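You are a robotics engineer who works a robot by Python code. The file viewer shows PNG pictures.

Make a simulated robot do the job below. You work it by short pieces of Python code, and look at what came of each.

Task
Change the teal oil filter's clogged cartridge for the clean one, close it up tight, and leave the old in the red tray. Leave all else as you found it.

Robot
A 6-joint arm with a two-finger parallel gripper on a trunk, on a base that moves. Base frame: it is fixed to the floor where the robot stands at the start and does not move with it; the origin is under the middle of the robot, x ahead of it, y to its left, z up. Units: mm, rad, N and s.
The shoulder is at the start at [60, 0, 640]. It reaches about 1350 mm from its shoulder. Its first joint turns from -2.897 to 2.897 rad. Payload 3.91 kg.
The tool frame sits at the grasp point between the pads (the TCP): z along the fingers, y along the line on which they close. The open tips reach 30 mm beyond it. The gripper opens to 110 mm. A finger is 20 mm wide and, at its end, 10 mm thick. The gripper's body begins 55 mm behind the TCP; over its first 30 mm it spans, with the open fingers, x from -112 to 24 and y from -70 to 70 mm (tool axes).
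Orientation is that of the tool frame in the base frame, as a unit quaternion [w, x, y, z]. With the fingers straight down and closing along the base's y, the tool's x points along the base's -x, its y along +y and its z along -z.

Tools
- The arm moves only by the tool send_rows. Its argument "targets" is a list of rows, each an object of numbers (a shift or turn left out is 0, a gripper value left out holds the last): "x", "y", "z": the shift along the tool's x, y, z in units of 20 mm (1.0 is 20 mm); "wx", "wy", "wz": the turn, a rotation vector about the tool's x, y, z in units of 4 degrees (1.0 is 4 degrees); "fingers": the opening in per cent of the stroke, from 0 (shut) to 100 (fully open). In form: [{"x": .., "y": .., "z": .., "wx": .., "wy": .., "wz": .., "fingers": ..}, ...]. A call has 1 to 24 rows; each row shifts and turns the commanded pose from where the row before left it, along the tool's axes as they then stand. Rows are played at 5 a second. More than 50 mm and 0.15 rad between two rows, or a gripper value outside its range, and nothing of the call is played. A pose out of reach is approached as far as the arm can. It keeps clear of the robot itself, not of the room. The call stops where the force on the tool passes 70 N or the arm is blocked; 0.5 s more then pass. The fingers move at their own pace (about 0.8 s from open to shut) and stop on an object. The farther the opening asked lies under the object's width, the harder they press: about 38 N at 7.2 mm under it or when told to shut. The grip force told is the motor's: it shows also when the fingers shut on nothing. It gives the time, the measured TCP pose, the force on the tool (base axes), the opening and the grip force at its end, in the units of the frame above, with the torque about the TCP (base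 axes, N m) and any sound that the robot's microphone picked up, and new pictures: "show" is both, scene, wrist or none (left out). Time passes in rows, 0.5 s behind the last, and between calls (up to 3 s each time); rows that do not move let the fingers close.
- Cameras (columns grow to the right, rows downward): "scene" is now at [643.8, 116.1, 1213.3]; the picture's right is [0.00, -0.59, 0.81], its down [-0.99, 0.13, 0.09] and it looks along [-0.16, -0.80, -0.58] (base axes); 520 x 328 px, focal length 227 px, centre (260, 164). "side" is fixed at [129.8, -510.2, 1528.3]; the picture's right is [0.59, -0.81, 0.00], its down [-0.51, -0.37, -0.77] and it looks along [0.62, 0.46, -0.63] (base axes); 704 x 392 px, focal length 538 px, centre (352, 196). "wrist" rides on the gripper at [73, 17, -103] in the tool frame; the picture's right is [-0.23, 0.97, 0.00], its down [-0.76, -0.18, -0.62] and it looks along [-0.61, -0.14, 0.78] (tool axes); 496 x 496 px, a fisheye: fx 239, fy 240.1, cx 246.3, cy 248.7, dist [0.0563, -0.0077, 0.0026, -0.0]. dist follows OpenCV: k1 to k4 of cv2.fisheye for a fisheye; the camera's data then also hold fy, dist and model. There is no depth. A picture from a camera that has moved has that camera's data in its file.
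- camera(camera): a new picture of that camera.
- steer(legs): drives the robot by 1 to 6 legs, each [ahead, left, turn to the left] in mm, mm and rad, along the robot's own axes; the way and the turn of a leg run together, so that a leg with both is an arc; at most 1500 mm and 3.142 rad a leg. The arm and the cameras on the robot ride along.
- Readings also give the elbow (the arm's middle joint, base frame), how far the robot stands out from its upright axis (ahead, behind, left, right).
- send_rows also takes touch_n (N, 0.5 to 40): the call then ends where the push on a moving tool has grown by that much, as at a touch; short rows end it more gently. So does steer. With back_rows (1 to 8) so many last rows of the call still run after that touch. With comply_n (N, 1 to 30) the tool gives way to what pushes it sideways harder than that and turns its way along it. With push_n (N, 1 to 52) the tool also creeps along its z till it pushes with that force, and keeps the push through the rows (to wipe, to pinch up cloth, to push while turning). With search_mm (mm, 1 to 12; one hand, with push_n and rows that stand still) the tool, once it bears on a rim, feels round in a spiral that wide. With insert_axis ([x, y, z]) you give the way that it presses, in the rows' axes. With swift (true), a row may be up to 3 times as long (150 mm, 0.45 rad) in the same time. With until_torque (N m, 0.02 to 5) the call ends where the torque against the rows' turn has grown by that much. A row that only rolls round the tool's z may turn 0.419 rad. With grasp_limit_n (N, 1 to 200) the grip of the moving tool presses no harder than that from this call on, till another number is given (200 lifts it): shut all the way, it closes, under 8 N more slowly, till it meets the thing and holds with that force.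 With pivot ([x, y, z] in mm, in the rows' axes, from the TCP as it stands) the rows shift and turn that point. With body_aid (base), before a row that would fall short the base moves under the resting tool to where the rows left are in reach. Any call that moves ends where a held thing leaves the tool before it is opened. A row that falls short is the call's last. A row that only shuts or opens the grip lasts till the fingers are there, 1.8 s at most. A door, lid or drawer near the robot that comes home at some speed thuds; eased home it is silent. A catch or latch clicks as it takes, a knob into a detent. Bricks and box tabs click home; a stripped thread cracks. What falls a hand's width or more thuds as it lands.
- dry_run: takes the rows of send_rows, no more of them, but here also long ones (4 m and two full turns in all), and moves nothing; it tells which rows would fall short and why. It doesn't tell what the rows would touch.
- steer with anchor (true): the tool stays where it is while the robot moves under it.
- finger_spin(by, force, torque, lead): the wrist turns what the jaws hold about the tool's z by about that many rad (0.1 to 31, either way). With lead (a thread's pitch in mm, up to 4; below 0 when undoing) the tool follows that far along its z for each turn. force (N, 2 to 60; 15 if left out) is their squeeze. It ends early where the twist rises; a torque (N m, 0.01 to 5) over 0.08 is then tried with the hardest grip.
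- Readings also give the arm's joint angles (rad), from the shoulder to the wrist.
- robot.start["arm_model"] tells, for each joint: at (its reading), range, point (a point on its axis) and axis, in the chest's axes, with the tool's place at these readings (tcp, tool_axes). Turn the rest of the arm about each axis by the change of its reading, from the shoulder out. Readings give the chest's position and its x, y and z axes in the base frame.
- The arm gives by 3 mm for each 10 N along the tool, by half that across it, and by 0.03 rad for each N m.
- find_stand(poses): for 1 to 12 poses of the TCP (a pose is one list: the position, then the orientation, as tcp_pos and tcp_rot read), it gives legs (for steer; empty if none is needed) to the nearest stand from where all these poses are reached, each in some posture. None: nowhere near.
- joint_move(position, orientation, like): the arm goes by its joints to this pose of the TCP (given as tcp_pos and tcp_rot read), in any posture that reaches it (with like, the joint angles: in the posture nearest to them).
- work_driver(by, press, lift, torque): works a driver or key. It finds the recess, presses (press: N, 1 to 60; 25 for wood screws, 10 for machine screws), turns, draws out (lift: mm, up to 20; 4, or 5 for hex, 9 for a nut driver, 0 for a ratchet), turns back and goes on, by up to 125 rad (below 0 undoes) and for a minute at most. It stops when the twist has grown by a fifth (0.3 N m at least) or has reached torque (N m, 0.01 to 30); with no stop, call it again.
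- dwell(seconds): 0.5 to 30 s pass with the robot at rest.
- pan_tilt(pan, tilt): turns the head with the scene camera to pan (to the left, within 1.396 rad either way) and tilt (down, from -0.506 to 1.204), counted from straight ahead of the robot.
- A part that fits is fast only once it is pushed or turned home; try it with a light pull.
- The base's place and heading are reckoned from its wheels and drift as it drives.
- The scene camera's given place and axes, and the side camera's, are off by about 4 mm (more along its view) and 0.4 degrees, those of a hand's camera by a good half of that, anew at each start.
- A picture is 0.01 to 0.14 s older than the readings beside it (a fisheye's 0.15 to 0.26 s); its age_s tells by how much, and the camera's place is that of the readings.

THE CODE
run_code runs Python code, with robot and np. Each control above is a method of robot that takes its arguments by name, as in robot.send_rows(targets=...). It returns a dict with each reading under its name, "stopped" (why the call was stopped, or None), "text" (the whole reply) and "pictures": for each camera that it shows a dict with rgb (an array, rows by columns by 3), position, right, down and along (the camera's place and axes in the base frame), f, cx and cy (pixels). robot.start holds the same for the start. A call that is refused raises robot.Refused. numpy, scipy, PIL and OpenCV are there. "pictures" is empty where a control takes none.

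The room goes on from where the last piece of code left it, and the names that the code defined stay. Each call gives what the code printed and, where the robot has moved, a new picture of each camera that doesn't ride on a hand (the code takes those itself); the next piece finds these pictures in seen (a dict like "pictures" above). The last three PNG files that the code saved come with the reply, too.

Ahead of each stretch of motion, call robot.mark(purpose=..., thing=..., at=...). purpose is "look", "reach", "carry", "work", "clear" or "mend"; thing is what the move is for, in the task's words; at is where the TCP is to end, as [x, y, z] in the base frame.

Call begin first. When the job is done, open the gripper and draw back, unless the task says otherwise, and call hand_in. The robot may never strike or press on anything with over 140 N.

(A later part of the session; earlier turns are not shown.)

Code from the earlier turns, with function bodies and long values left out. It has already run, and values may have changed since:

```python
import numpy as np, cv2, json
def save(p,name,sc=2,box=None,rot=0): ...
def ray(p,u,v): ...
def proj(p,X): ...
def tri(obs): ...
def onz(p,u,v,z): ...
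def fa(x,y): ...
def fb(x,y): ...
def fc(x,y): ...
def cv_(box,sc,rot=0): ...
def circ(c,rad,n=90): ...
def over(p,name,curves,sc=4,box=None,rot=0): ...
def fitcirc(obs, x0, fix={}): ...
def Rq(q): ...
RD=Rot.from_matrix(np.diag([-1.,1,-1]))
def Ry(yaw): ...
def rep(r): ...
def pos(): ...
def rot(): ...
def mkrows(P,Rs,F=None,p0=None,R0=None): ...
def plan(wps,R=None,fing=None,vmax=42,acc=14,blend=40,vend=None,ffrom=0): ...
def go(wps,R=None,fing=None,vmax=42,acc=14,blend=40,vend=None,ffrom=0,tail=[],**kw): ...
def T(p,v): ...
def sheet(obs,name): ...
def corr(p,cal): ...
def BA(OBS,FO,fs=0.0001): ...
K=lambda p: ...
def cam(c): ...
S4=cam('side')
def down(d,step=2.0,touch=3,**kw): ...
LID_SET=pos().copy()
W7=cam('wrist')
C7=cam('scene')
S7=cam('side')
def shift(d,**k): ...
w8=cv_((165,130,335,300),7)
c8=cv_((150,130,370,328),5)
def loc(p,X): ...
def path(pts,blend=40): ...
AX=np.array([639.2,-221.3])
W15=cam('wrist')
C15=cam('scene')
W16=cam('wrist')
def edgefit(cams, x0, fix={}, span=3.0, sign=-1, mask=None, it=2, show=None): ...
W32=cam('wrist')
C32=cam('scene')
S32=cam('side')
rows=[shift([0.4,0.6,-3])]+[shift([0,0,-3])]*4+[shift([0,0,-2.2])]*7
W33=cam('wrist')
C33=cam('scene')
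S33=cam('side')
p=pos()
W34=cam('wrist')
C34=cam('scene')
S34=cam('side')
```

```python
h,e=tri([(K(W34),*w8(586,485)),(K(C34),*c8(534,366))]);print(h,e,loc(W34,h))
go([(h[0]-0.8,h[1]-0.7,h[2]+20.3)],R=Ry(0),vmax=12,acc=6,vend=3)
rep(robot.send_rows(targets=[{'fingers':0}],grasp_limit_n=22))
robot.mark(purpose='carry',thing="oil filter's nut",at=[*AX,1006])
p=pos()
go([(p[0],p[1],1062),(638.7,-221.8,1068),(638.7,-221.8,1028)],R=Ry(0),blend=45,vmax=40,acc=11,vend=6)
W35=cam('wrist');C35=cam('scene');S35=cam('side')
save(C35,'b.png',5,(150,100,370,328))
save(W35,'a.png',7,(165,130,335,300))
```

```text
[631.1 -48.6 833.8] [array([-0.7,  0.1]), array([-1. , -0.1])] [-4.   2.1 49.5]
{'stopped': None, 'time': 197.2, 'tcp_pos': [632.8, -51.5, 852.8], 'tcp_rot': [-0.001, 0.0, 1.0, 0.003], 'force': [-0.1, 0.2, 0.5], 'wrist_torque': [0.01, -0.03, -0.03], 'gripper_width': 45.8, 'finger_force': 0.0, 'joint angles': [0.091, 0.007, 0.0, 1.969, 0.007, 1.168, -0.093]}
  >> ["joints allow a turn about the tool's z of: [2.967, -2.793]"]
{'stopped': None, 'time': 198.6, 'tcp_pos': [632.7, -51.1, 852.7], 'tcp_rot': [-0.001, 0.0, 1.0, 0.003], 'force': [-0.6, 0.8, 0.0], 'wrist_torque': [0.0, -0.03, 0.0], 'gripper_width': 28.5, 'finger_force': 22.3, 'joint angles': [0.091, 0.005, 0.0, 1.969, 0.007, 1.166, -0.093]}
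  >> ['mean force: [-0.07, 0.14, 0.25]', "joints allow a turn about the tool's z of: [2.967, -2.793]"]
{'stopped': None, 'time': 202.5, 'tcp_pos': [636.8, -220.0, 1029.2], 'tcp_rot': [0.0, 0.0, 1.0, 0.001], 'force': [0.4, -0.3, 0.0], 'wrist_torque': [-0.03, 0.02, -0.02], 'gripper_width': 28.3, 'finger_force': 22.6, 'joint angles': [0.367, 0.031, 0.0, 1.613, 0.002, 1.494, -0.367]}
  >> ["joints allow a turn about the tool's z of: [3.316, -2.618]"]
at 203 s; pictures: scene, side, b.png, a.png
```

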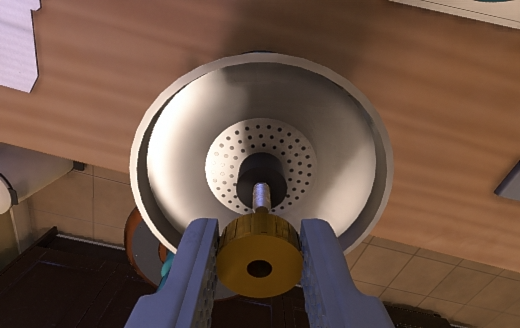

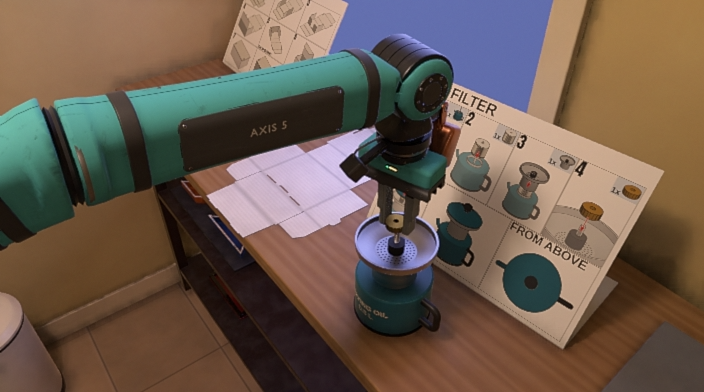

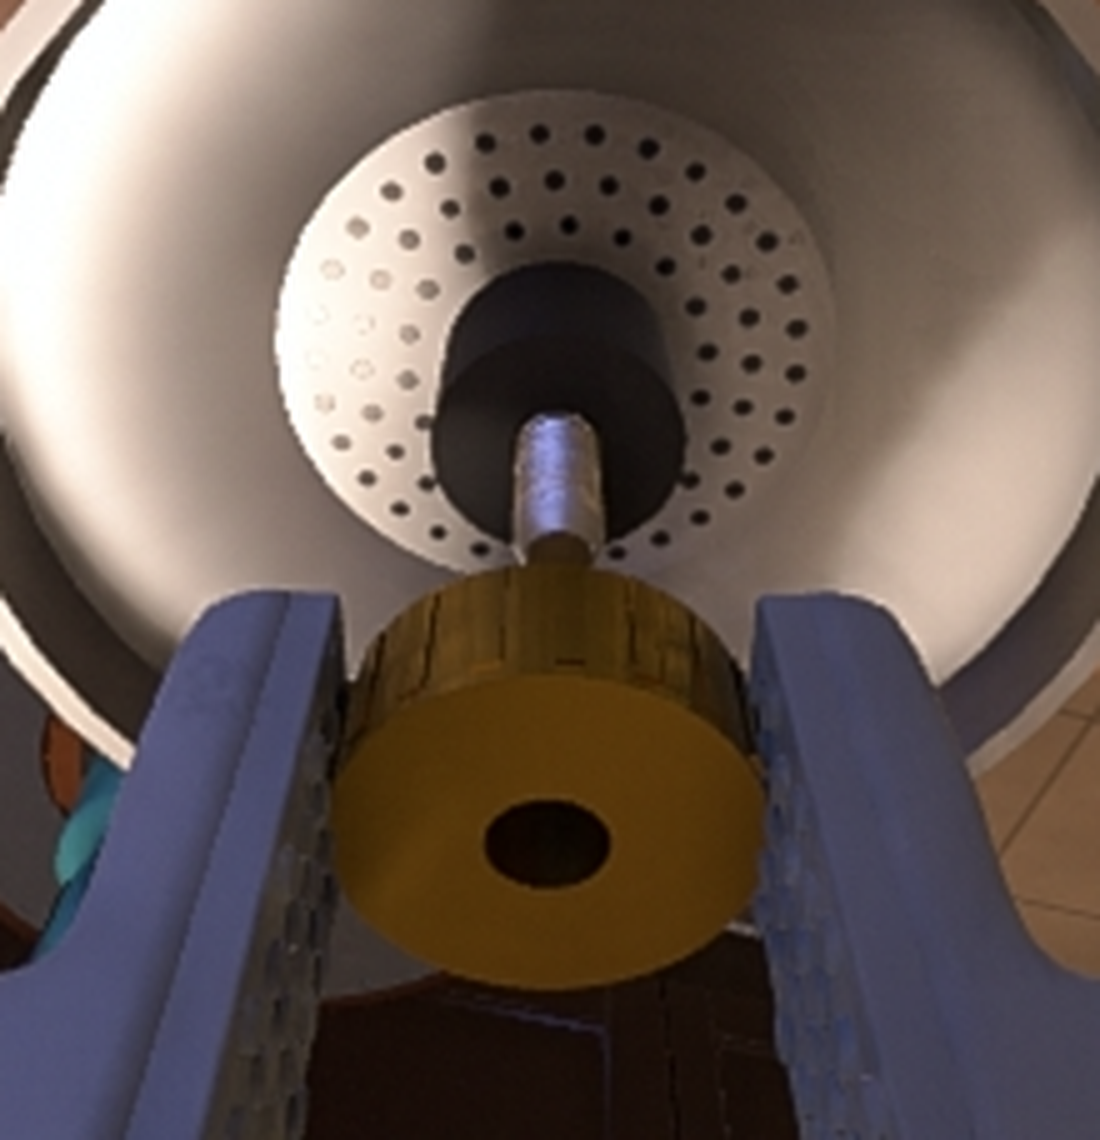

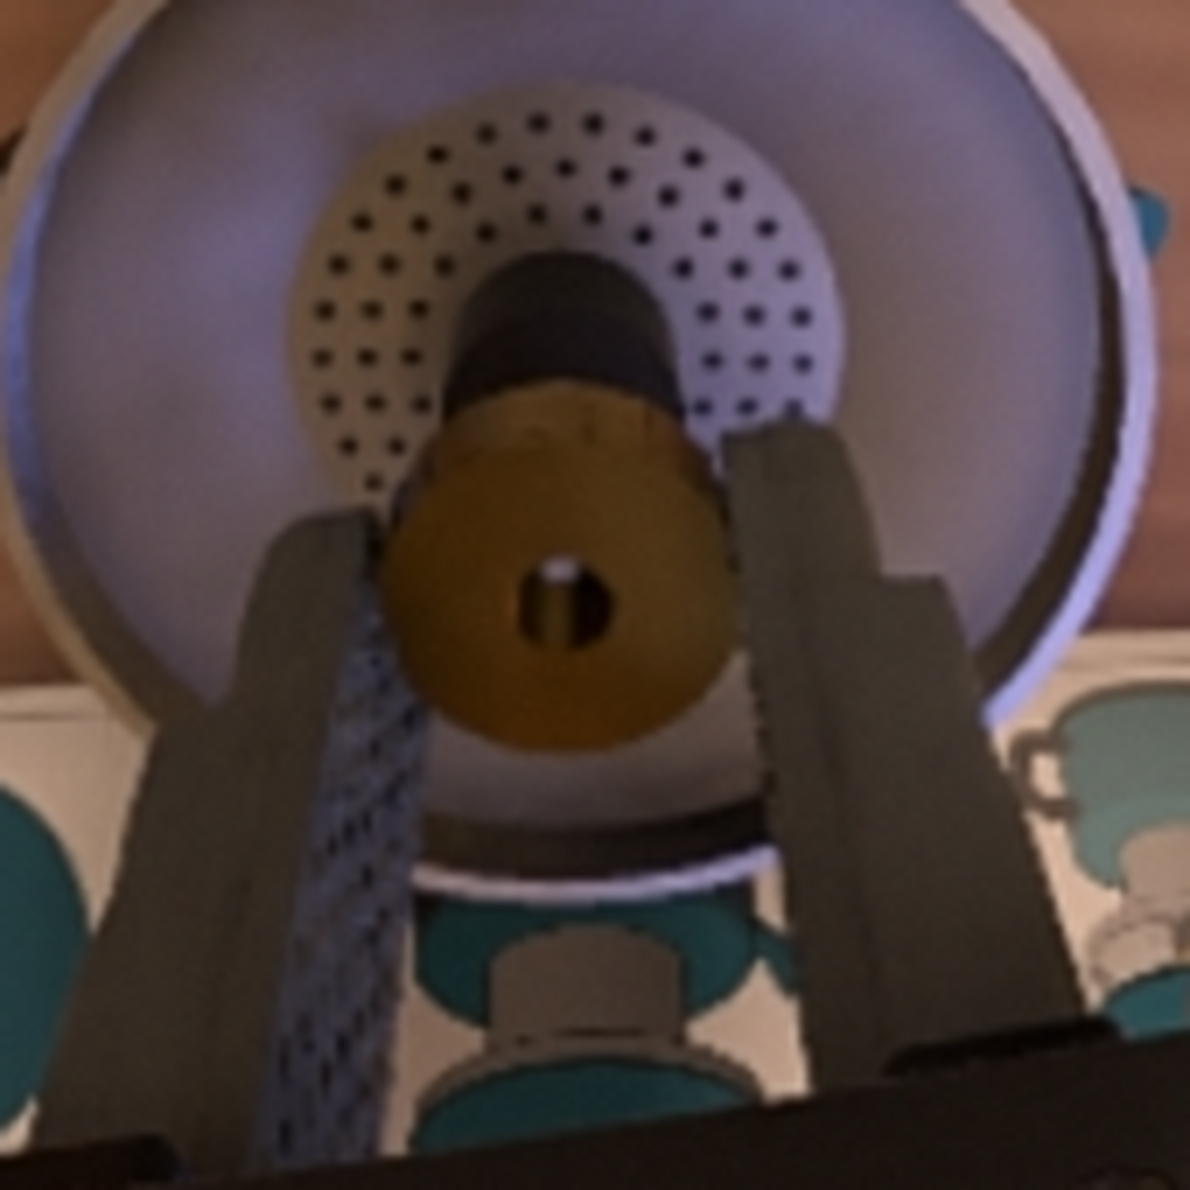

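```python
c35=cv_((150,100,370,328),5)
h,e=tri([(K(W35),*w8(565,607)),(K(C35),*c35(547.5,843))]);print('nut',h,e,loc(W35,h))
aw=list(range(80,270,8))+list(range(-30,10,8));ac=list(range(-100,101,8))
rim=edgefit([(K(W35),aw),(K(C35),ac)],[639.5,-221,970,62.6],span=4,sign=0);print('rim',rim)
print('rim7',edgefit([(K(W7),aw),(K(C7),ac)],[639.5,-221,970,62.6],span=4,sign=0))
print('rim15',edgefit([(K(W15),aw),(K(C15),ac)],[639.5,-221,970,62.6],span=4,sign=0))
for W,C in((W35,C35),(W15,C15),(W7,C7)):
    print('hub foot',edgefit([(K(W),range(120,230,6)),(K(C),range(-55,56,6))],[639.7,-221,948,12.7],{3:12.7},span=4,sign=1))
print('rod',onz(K(C35),*c35(559,558),rim[0][2]+13.8))
```

```text
nut [ 636.6 -220.1 1011.3] [array([ 0., -0.]), array([0., 0.])] [ 0.2 -0.1 17.9]
rim (array([ 639.8, -220.7,  972.7,   61.8]), 0.92, 44)
rim7 (array([ 640.4, -220.4,  970.1,   62. ]), 1.29, 48)
rim15 (array([ 640.2, -220.8,  970.2,   61.9]), 1.3, 45)
hub foot (array([ 639.8, -221.3,  949.4,   12.7]), 0.11, 38)
hub foot (array([ 639.4, -221.1,  947.3,   12.7]), 0.13, 38)
hub foot (array([ 639.7, -221.3,  947.3,   12.7]), 0.12, 38)
rod [ 640.9 -221.   986.5]
at 203 s; pictures: none, as the robot has not moved
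```

```python
def reg(A,B,box):
    x0,y0,x1,y1=box
    a=cv2.cvtColor(A['rgb'].astype(np.uint8),cv2.COLOR_RGB2GRAY).astype(np.float32)[y0:y1,x0:x1];b=cv2.cvtColor(B['rgb'].astype(np.uint8),cv2.COLOR_RGB2GRAY).astype(np.float32)[y0:y1,x0:x1]
    M=np.eye(2,3,dtype=np.float32);c,M=cv2.findTransformECC(a,b,M,cv2.MOTION_TRANSLATION,(3,100,1e-6),None,1);return round(c,3),M[:,2].round(2)
for nm,bx in [('rim front',(365,258,430,280)),('rim left',(350,220,380,265)),('pot',(355,290,445,340)),('card',(480,120,640,250))]:
    print(nm,reg(S7,S34,bx),reg(S7,S35,bx))
save(np.hstack([S7['rgb'][205:300,345:450],S34['rgb'][205:300,345:450]]),'c.png',7)
```

```text
rim front (0.936, array([-0.41,  0.32], dtype=float32)) (0.983, array([-0.31,  0.19], dtype=float32))
rim left (0.915, array([-0.39,  0.44], dtype=float32)) (0.972, array([-0.31,  0.3 ], dtype=float32))
pot (0.854, array([-0.  , -0.09], dtype=float32)) (0.994, array([-0.09, -0.01], dtype=float32))
card (0.86, array([-0.01, -0.02], dtype=float32)) (0.997, array([-0.02,  0.03], dtype=float32))
at 203 s; pictures: c.png
```

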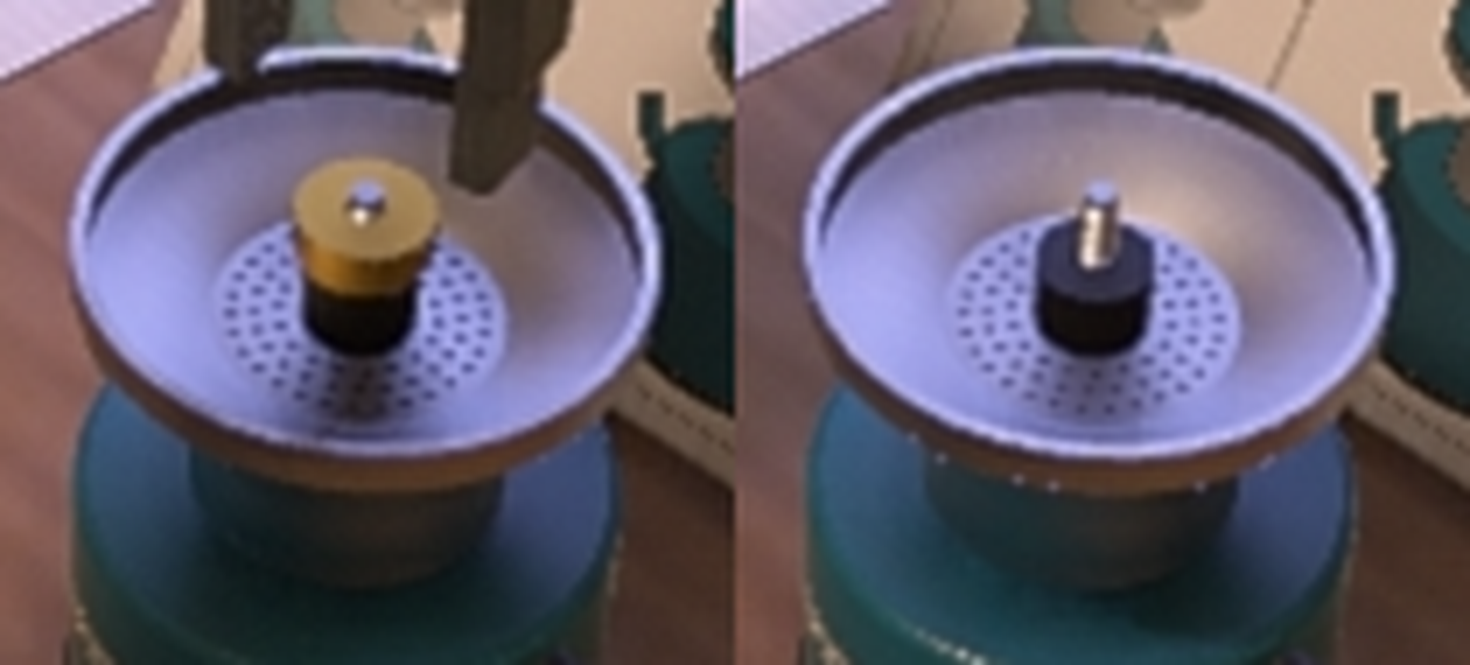

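```python
rep(robot.send_rows(targets=[shift([2.0,-0.6,-3]),shift([1.6,-0.5,-3]),shift([0,0,-2])]))
W36=cam('wrist');C36=cam('scene')
def hubfoot(W,C,z=948):
    yaw=np.degrees((W['R']*RD.inv()).as_rotvec()[2])
    return edgefit([(K(W),yaw+np.arange(120,230,6)),(K(C),yaw+np.arange(-55,56,6))],[639.2,-221.4,z,12.7],{3:12.7},span=6,sign=1,it=3)
h,e=tri([(K(W36),*w8(565,607)),(K(C36),*c35(547.5,843))]);print('nut',h)
print(hubfoot(W36,C36))
save(C36,'b.png',5,(150,100,370,328))
```

```text
{'stopped': None, 'time': 203.7, 'tcp_pos': [639.1, -220.0, 1021.2], 'tcp_rot': [0.0, 0.0, 1.0, 0.001], 'force': [-0.3, -0.6, -0.5], 'wrist_torque': [-0.03, 0.01, -0.01], 'gripper_width': 28.3, 'finger_force': 22.3, 'joint angles': [0.367, 0.037, 0.0, 1.623, 0.002, 1.48, -0.367]}
  >> ["joints allow a turn about the tool's z of: [3.316, -2.618]"]
nut [ 638.7 -220.5 1002.5]
(array([ 639.3, -221.4,  947.8,   12.7]), 0.1, 38)
at 204 s; pictures: scene, side, b.png
```

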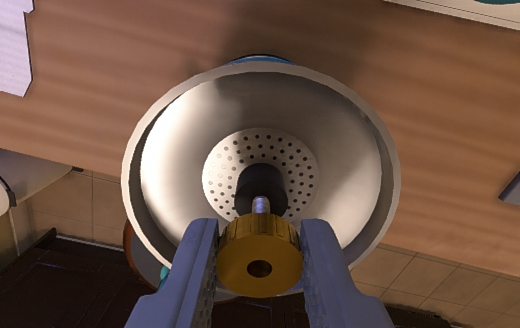

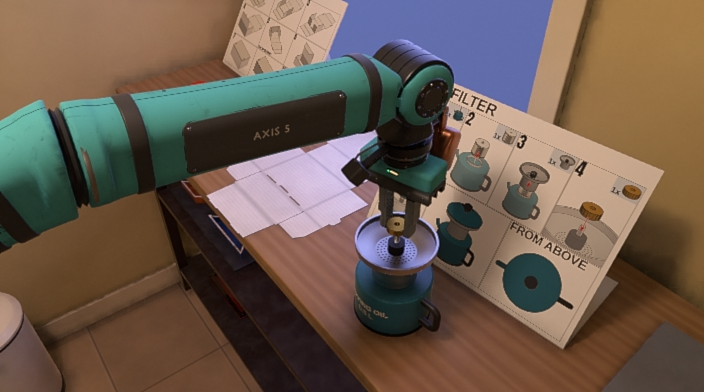

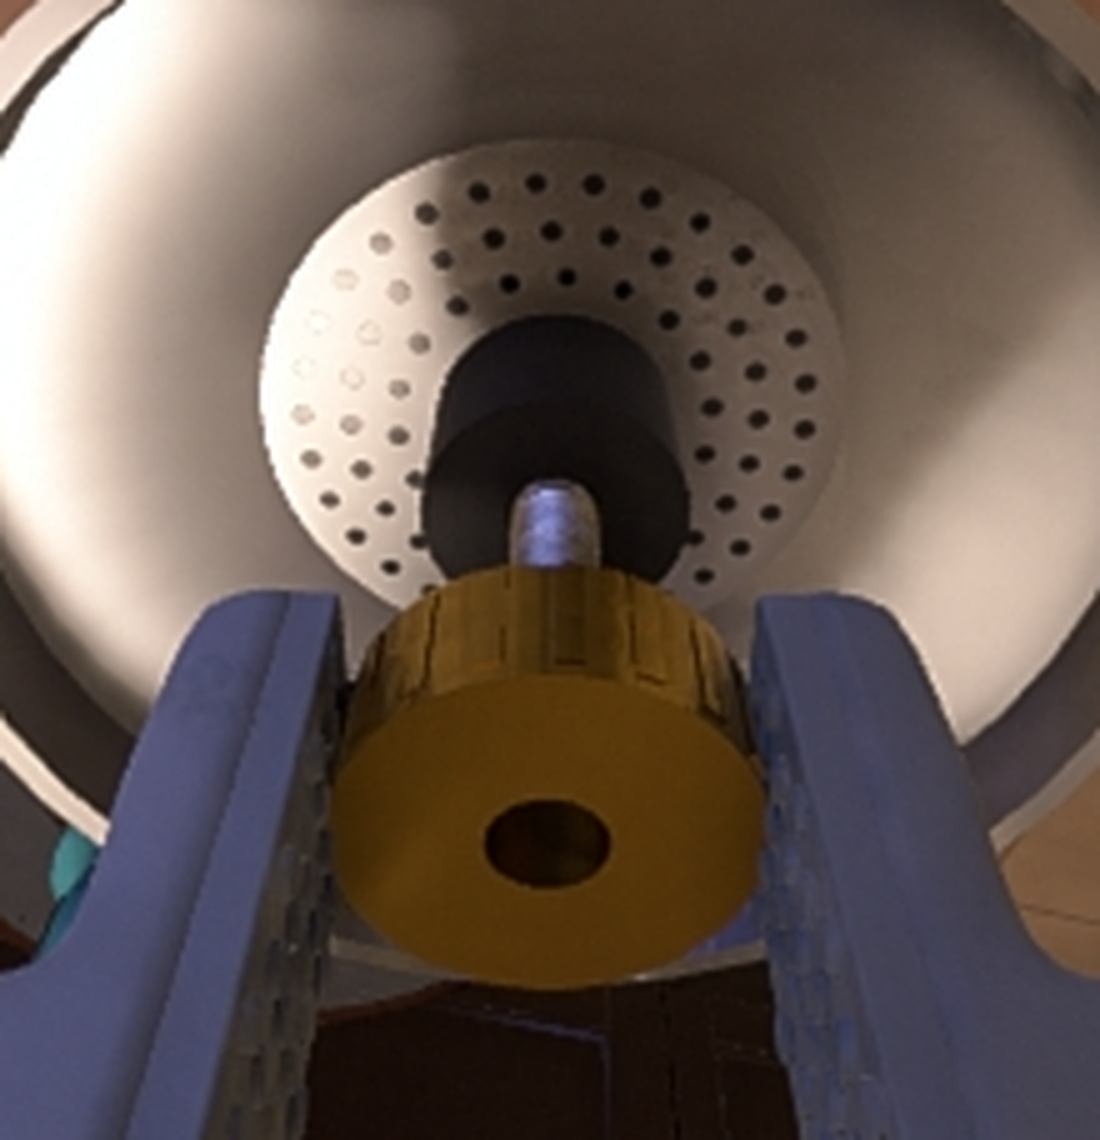

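```python
rows=[shift([1.0,-0.8,-2])]+[shift([0,0,-2])]*11
rep(robot.send_rows(targets=rows,touch_n=6))
W37=cam('wrist');C37=cam('scene')
h,e=tri([(K(W37),*w8(565,607)),(K(C37),*c35(547.5,843))]);print('nut',h)
print(hubfoot(W37,C37))
save(C37,'b.png',5,(150,130,370,328));save(W37,'a.png',7,(165,130,335,300))
```

```text
{'stopped': "stopped in row 10: the force on the tool changed by as much as was asked; the commanded pose now lies on the row's line, as far along as the tool got", 'time': 206.2, 'tcp_pos': [640.6, -221.1, 1004.3], 'tcp_rot': [0.001, -0.001, 1.0, 0.003], 'force': [-0.7, 2.3, -0.3], 'wrist_torque': [0.05, 0.01, -0.02], 'gripper_width': 28.3, 'finger_force': 22.3, 'joint angles': [0.367, 0.04, 0.0, 1.649, 0.005, 1.452, -0.368]}
  >> ["joints allow a turn about the tool's z of: [3.316, -2.618]", "stopped in row 10: the force on the tool changed by as much as was asked; the commanded pose now lies on the row's line, as far along as the tool got"]
nut [ 640.  -220.5  985.9]
(array([ 639.3, -220.7,  948.3,   12.7]), 0.19, 38)
at 206 s; pictures: scene, side, b.png, a.png
```

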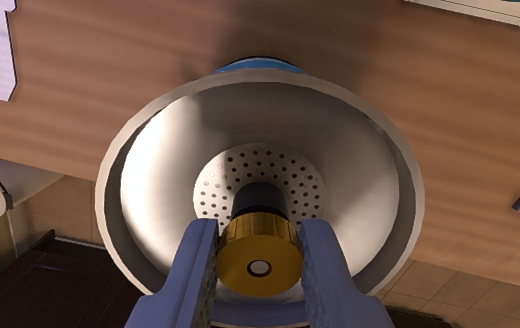

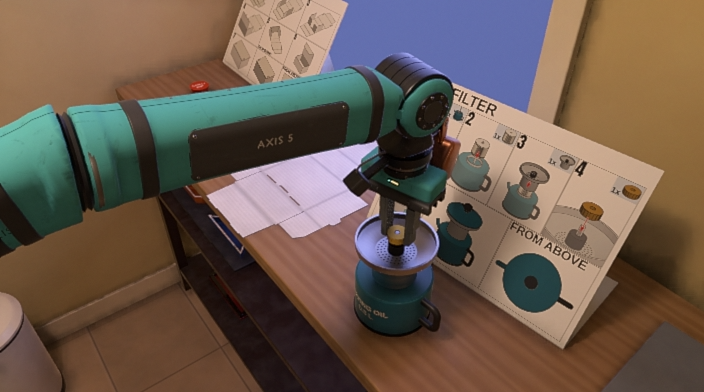

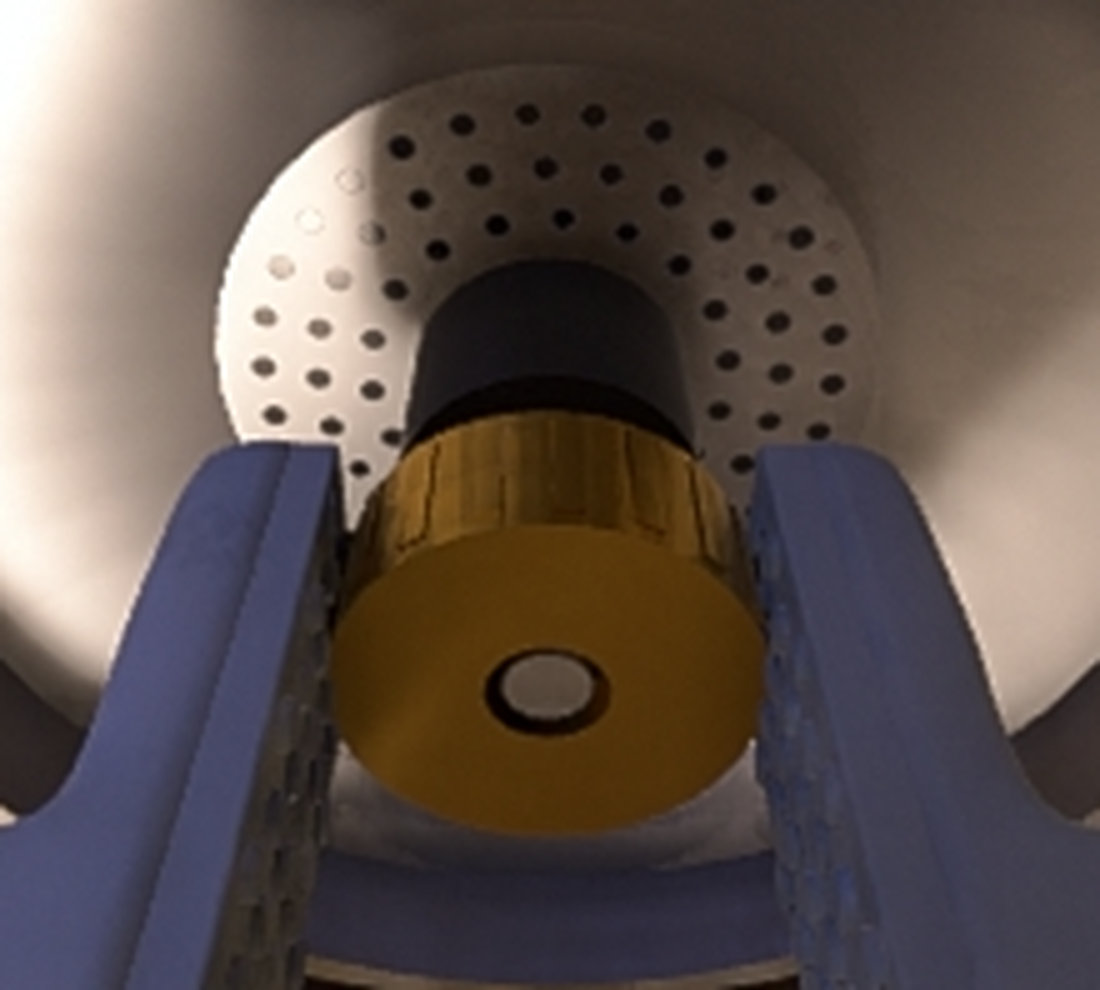

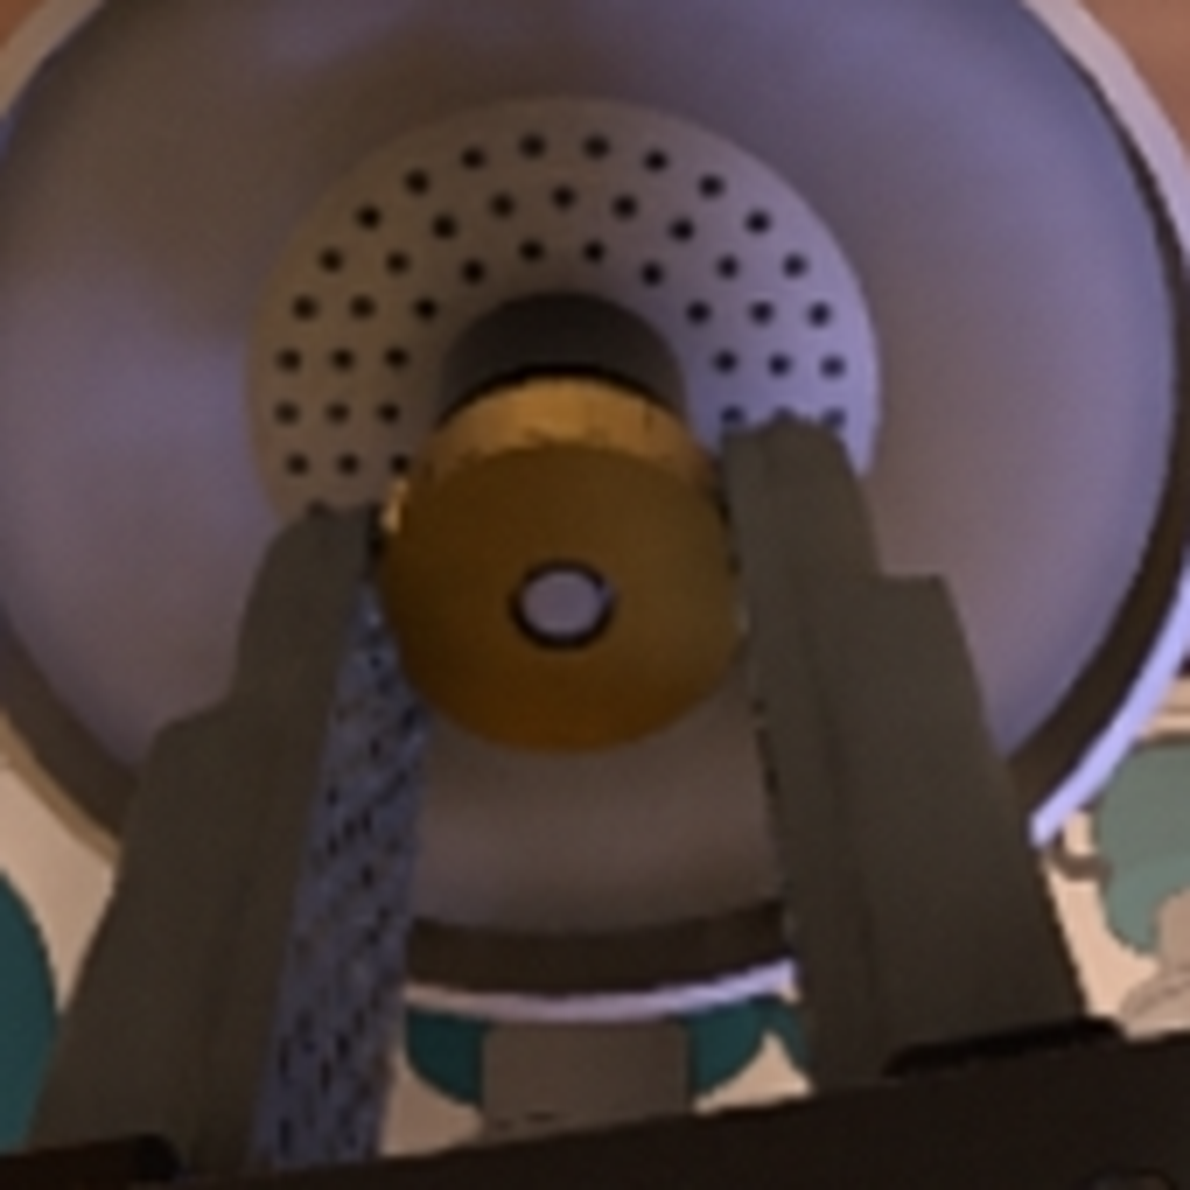

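```python
robot.mark(purpose='work',thing="oil filter's nut",at=[*AX,999])
r=rep(robot.finger_spin(by=31,force=20,lead=1.2))
W38=cam('wrist');C38=cam('scene');S38=cam('side')
save(C38,'b.png',5,(150,130,370,328));save(W38,'a.png',7,(165,130,335,300))
save(np.hstack([S7['rgb'][195:345,340:460],S38['rgb'][195:345,340:460]]),'c.png',5)
```

```text
{'stopped': 'it turns too hard, or the strokes slip, at about 0.42 N m', 'time': 275.9, 'tcp_pos': [638.5, -222.3, 999.3], 'tcp_rot': [-0.001, 0.172, 0.985, 0.002], 'force': [-0.3, 0.2, 0.3], 'wrist_torque': [-0.02, 0.0, 0.03], 'gripper_width': 44.0, 'finger_force': 0.1, 'joint angles': [0.368, 0.037, 0.0, 1.662, 0.003, 1.442, -0.024]}
  >> ['mean force: [0.78, 1.34, 0.54]', 'fingers rolled: 25.482', 'strokes: 12', 'stopped: it turns too hard, or the strokes slip, at about 0.42 N m']
at 276 s; pictures: scene, side, b.png, a.png, c.png
```

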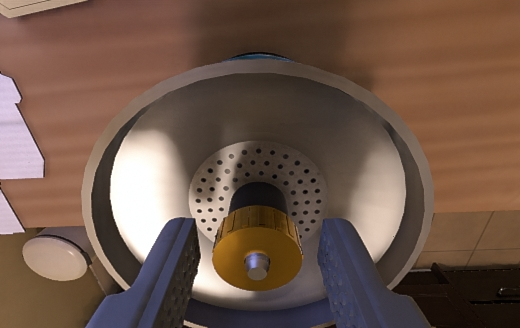

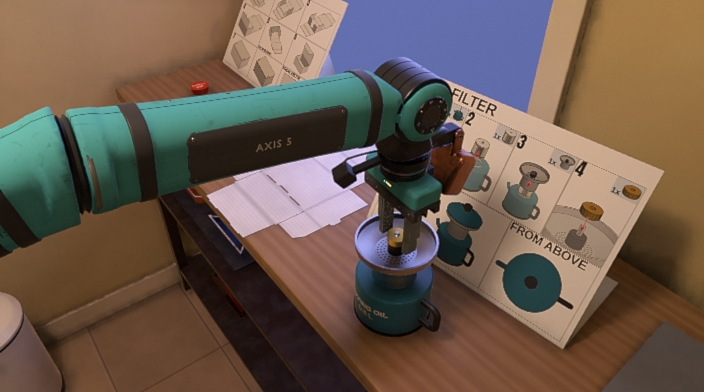

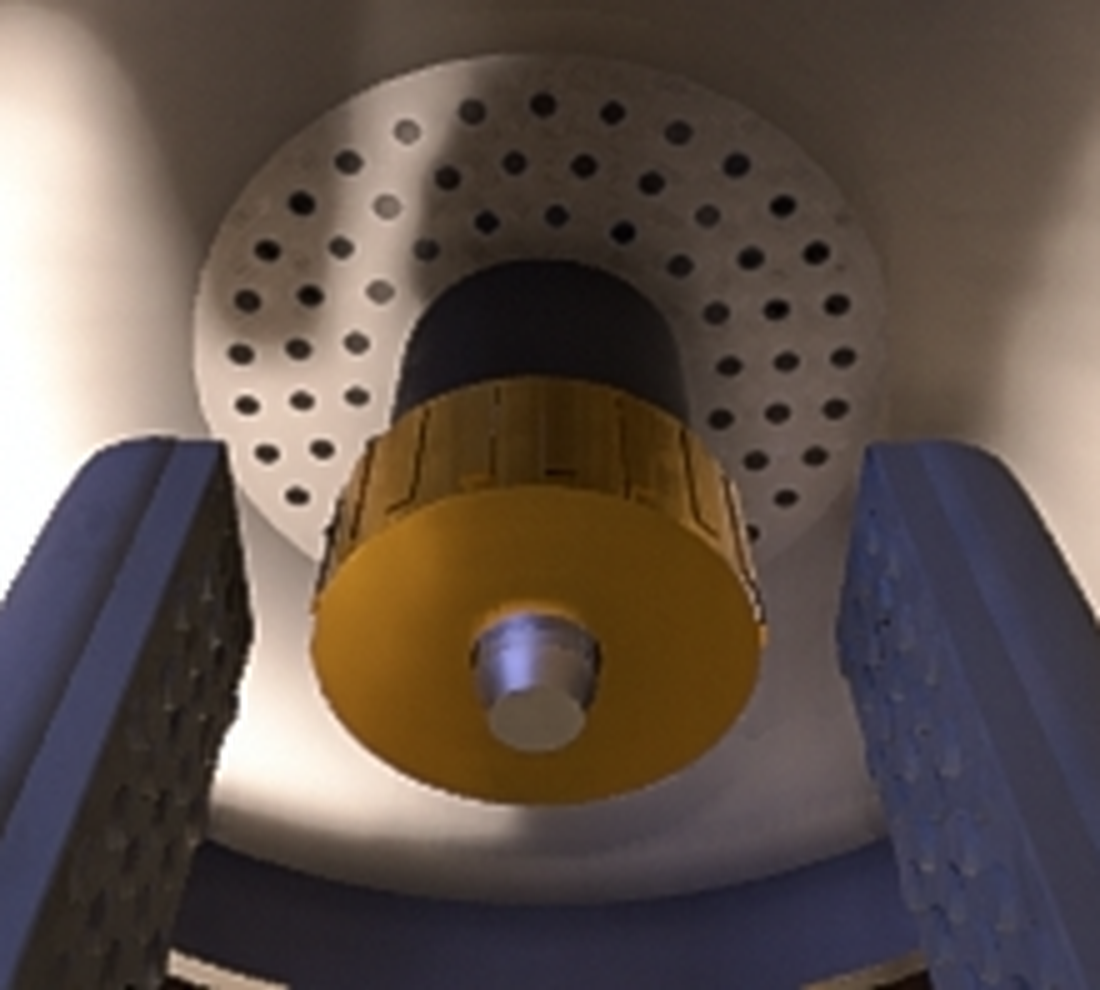

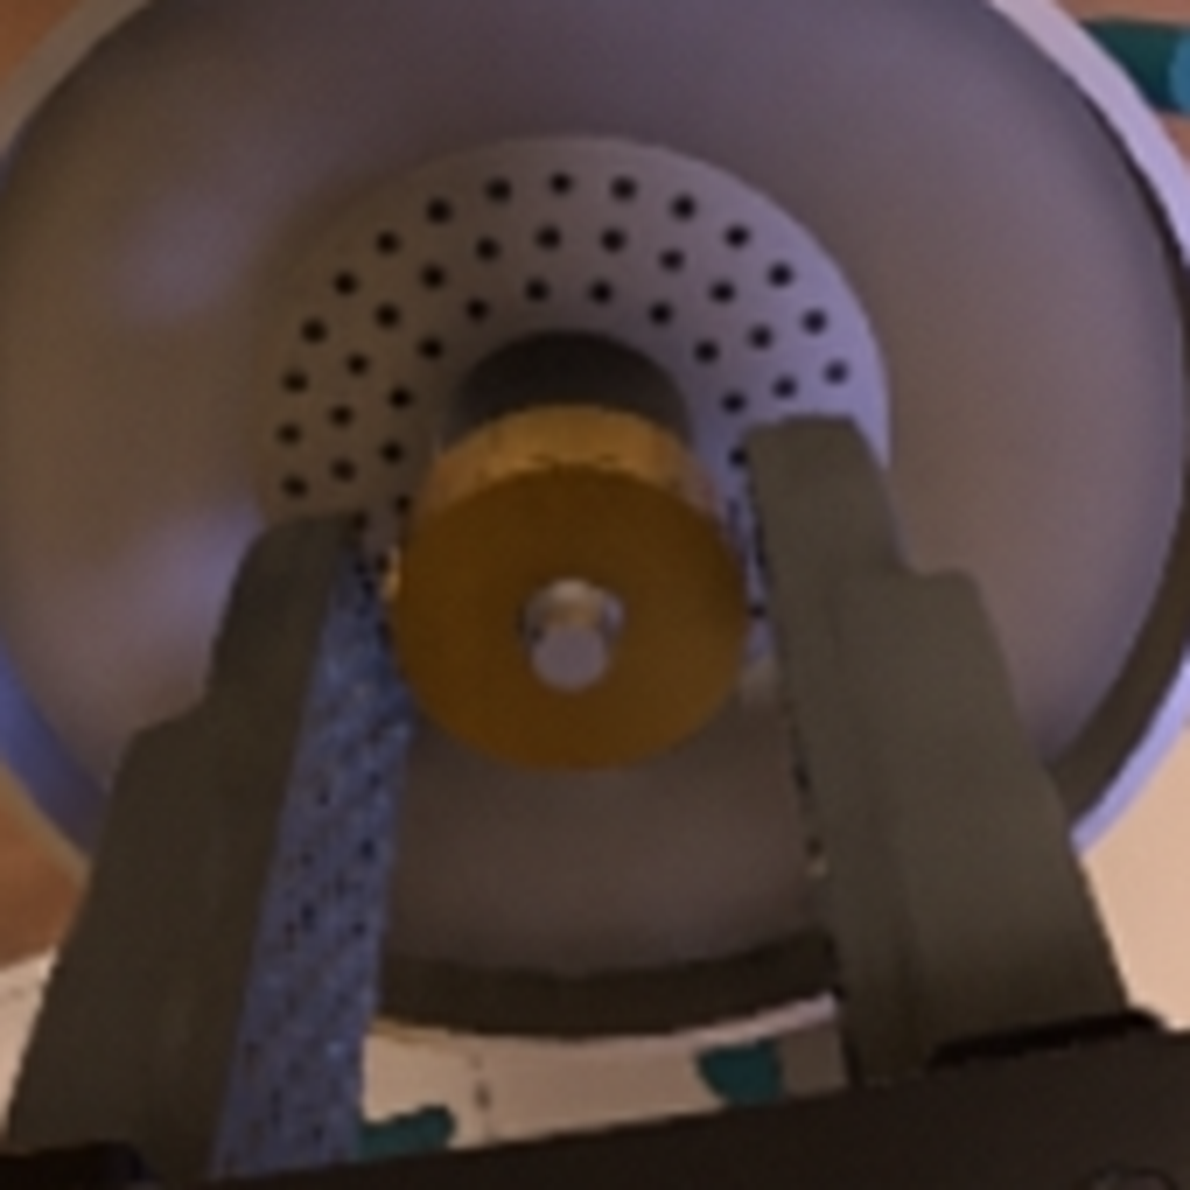

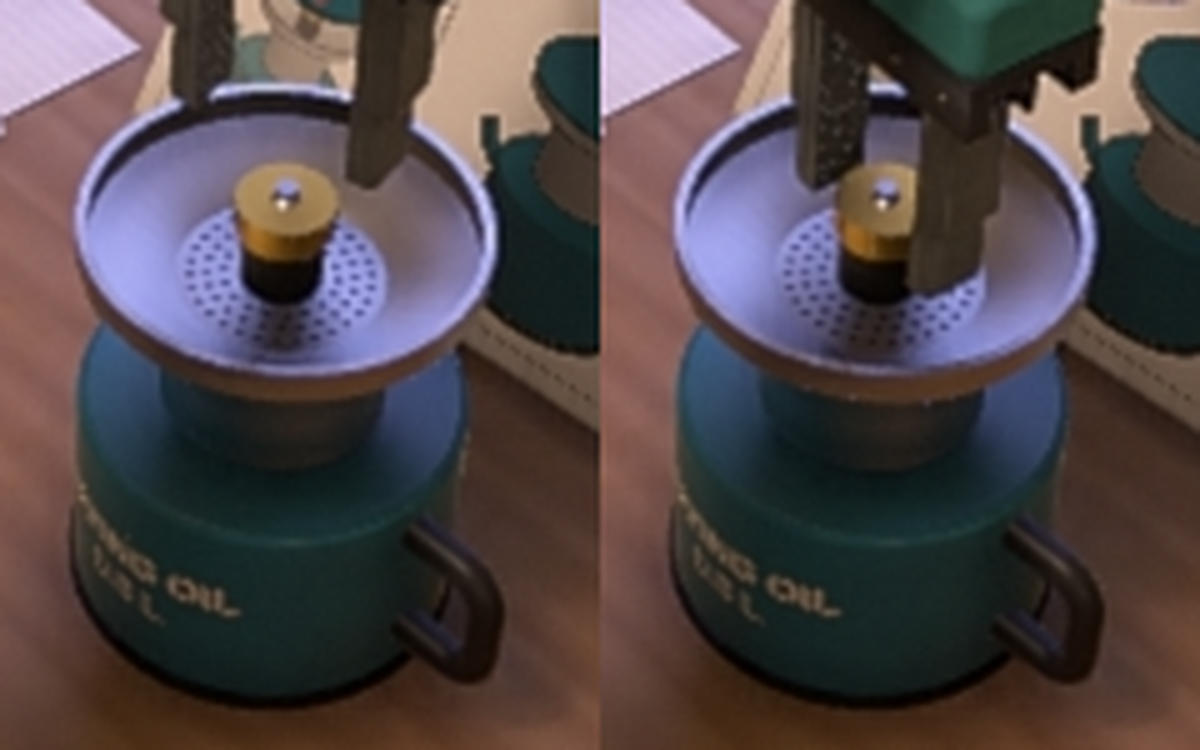

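```python
rep(robot.send_rows(targets=[{'fingers':0}],grasp_limit_n=200))
C39=cam('scene')
rep(robot.send_rows(targets=[{'wz':0.35}]*12,until_torque=0.55))
W40=cam('wrist');C40=cam('scene');S40=cam('side')
save(np.hstack([C39['rgb'][130:328,170:350],C40['rgb'][130:328,170:350]]),'b.png',4)
save(np.hstack([S7['rgb'][195:345,340:460],S40['rgb'][195:345,340:460]]),'c.png',5)
```

```text
{'stopped': None, 'time': 276.5, 'tcp_pos': [638.7, -221.5, 998.9], 'tcp_rot': [0.0, 0.169, 0.986, 0.001], 'force': [-0.7, -0.1, -0.8], 'wrist_torque': [0.05, -0.04, 0.14], 'gripper_width': 28.5, 'finger_force': 38.4, 'joint angles': [0.368, 0.037, 0.0, 1.662, 0.003, 1.443, -0.03]}
  >> ['mean force: [0.02, 0.1, -0.15]', "joints allow a turn about the tool's z of: [2.967, -2.967]"]
{'stopped': None, 'time': 281.3, 'tcp_pos': [638.8, -221.6, 999.0], 'tcp_rot': [-0.001, 0.304, 0.953, 0.001], 'force': [1.5, -0.7, -0.3], 'wrist_torque': [-0.05, 0.0, 0.46], 'gripper_width': 28.8, 'finger_force': 38.2, 'joint angles': [0.367, 0.035, 0.0, 1.662, 0.002, 1.443, 0.248]}
  >> ["joints allow a turn about the tool's z of: [2.618, -3.142]"]
at 281 s; pictures: scene, side, b.png, c.png
```

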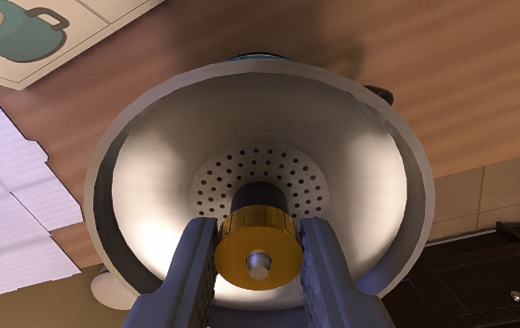

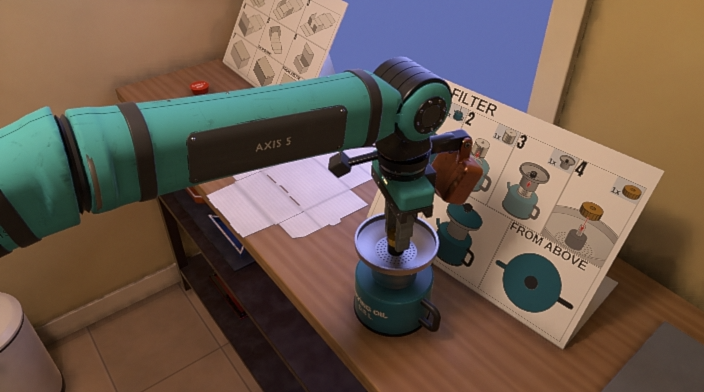

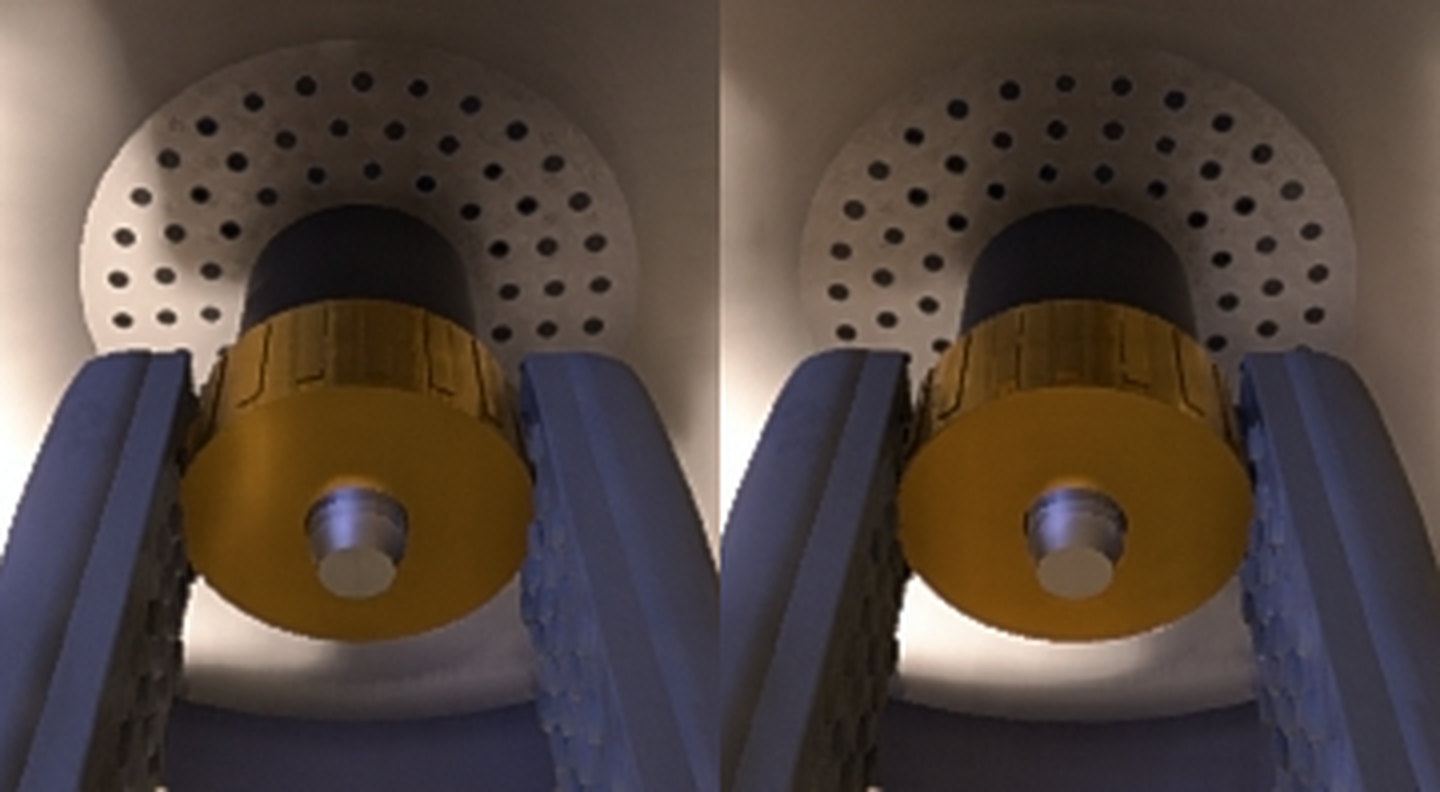

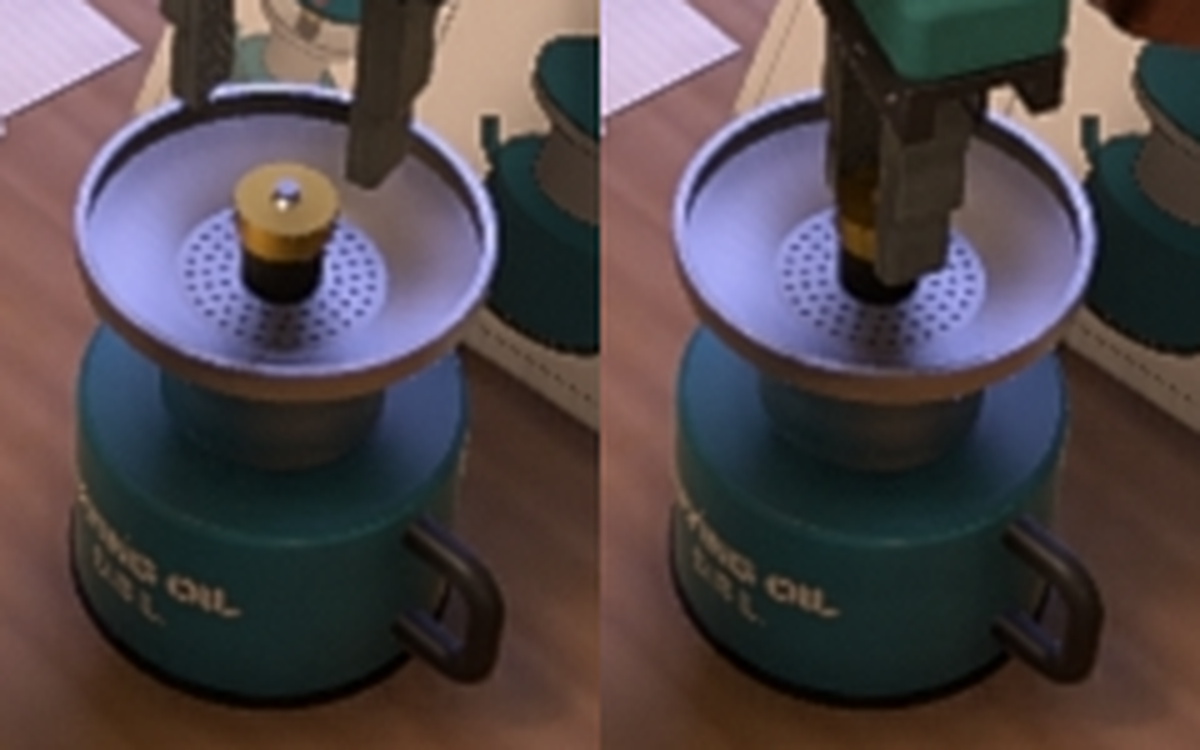

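```python
robot.mark(purpose='clear',thing="oil filter's nut",at=[639,-222,1060])
rep(robot.send_rows(targets=[{'fingers':45}]))
robot.mark(purpose='reach',thing="oil filter's lid",at=LID_SET.tolist())
p=pos()
go([(p[0],p[1],1075),(652,-480,1060),(698.4,-701,1005),(698.4,-701,926)],R=Ry(0),blend=50,vmax=44,acc=13,vend=8)
W41=cam('wrist');C41=cam('scene');S41=cam('side')
over(K(C41),'b.png',[circ((699.6,-700.4,875),14.4)],4,(130,60,390,328))
over(K(W41),'a.png',[circ((699.6,-700.4,875),14.4)],6,(155,100,345,290))
save(np.hstack([S4['rgb'][205:300,345:450],S41['rgb'][205:300,345:450]]),'c.png',7)
```

```text
{'stopped': None, 'time': 281.9, 'tcp_pos': [638.2, -222.8, 1000.9], 'tcp_rot': [-0.001, 0.31, 0.951, 0.001], 'force': [0.1, -0.3, -0.9], 'wrist_torque': [0.0, -0.01, 0.0], 'gripper_width': 49.4, 'finger_force': 0.0, 'joint angles': [0.367, 0.037, 0.0, 1.66, 0.002, 1.445, 0.264]}
  >> ['mean force: [0.72, -0.71, -0.48]', "joints allow a turn about the tool's z of: [2.618, -3.142]"]
{'stopped': None, 'time': 286.2, 'tcp_pos': [698.5, -700.1, 924.8], 'tcp_rot': [0.0, 0.001, 1.0, -0.001], 'force': [0.9, 0.3, 0.2], 'wrist_torque': [0.03, 0.02, -0.02], 'gripper_width': 49.4, 'finger_force': 0.1, 'joint angles': [0.833, 0.646, 0.0, 0.918, 0.003, 1.571, -0.833]}
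  >> ["joints allow a turn about the tool's z of: [3.84, -2.094]"]
at 286 s; pictures: scene, side, b.png, a.png, c.png
```

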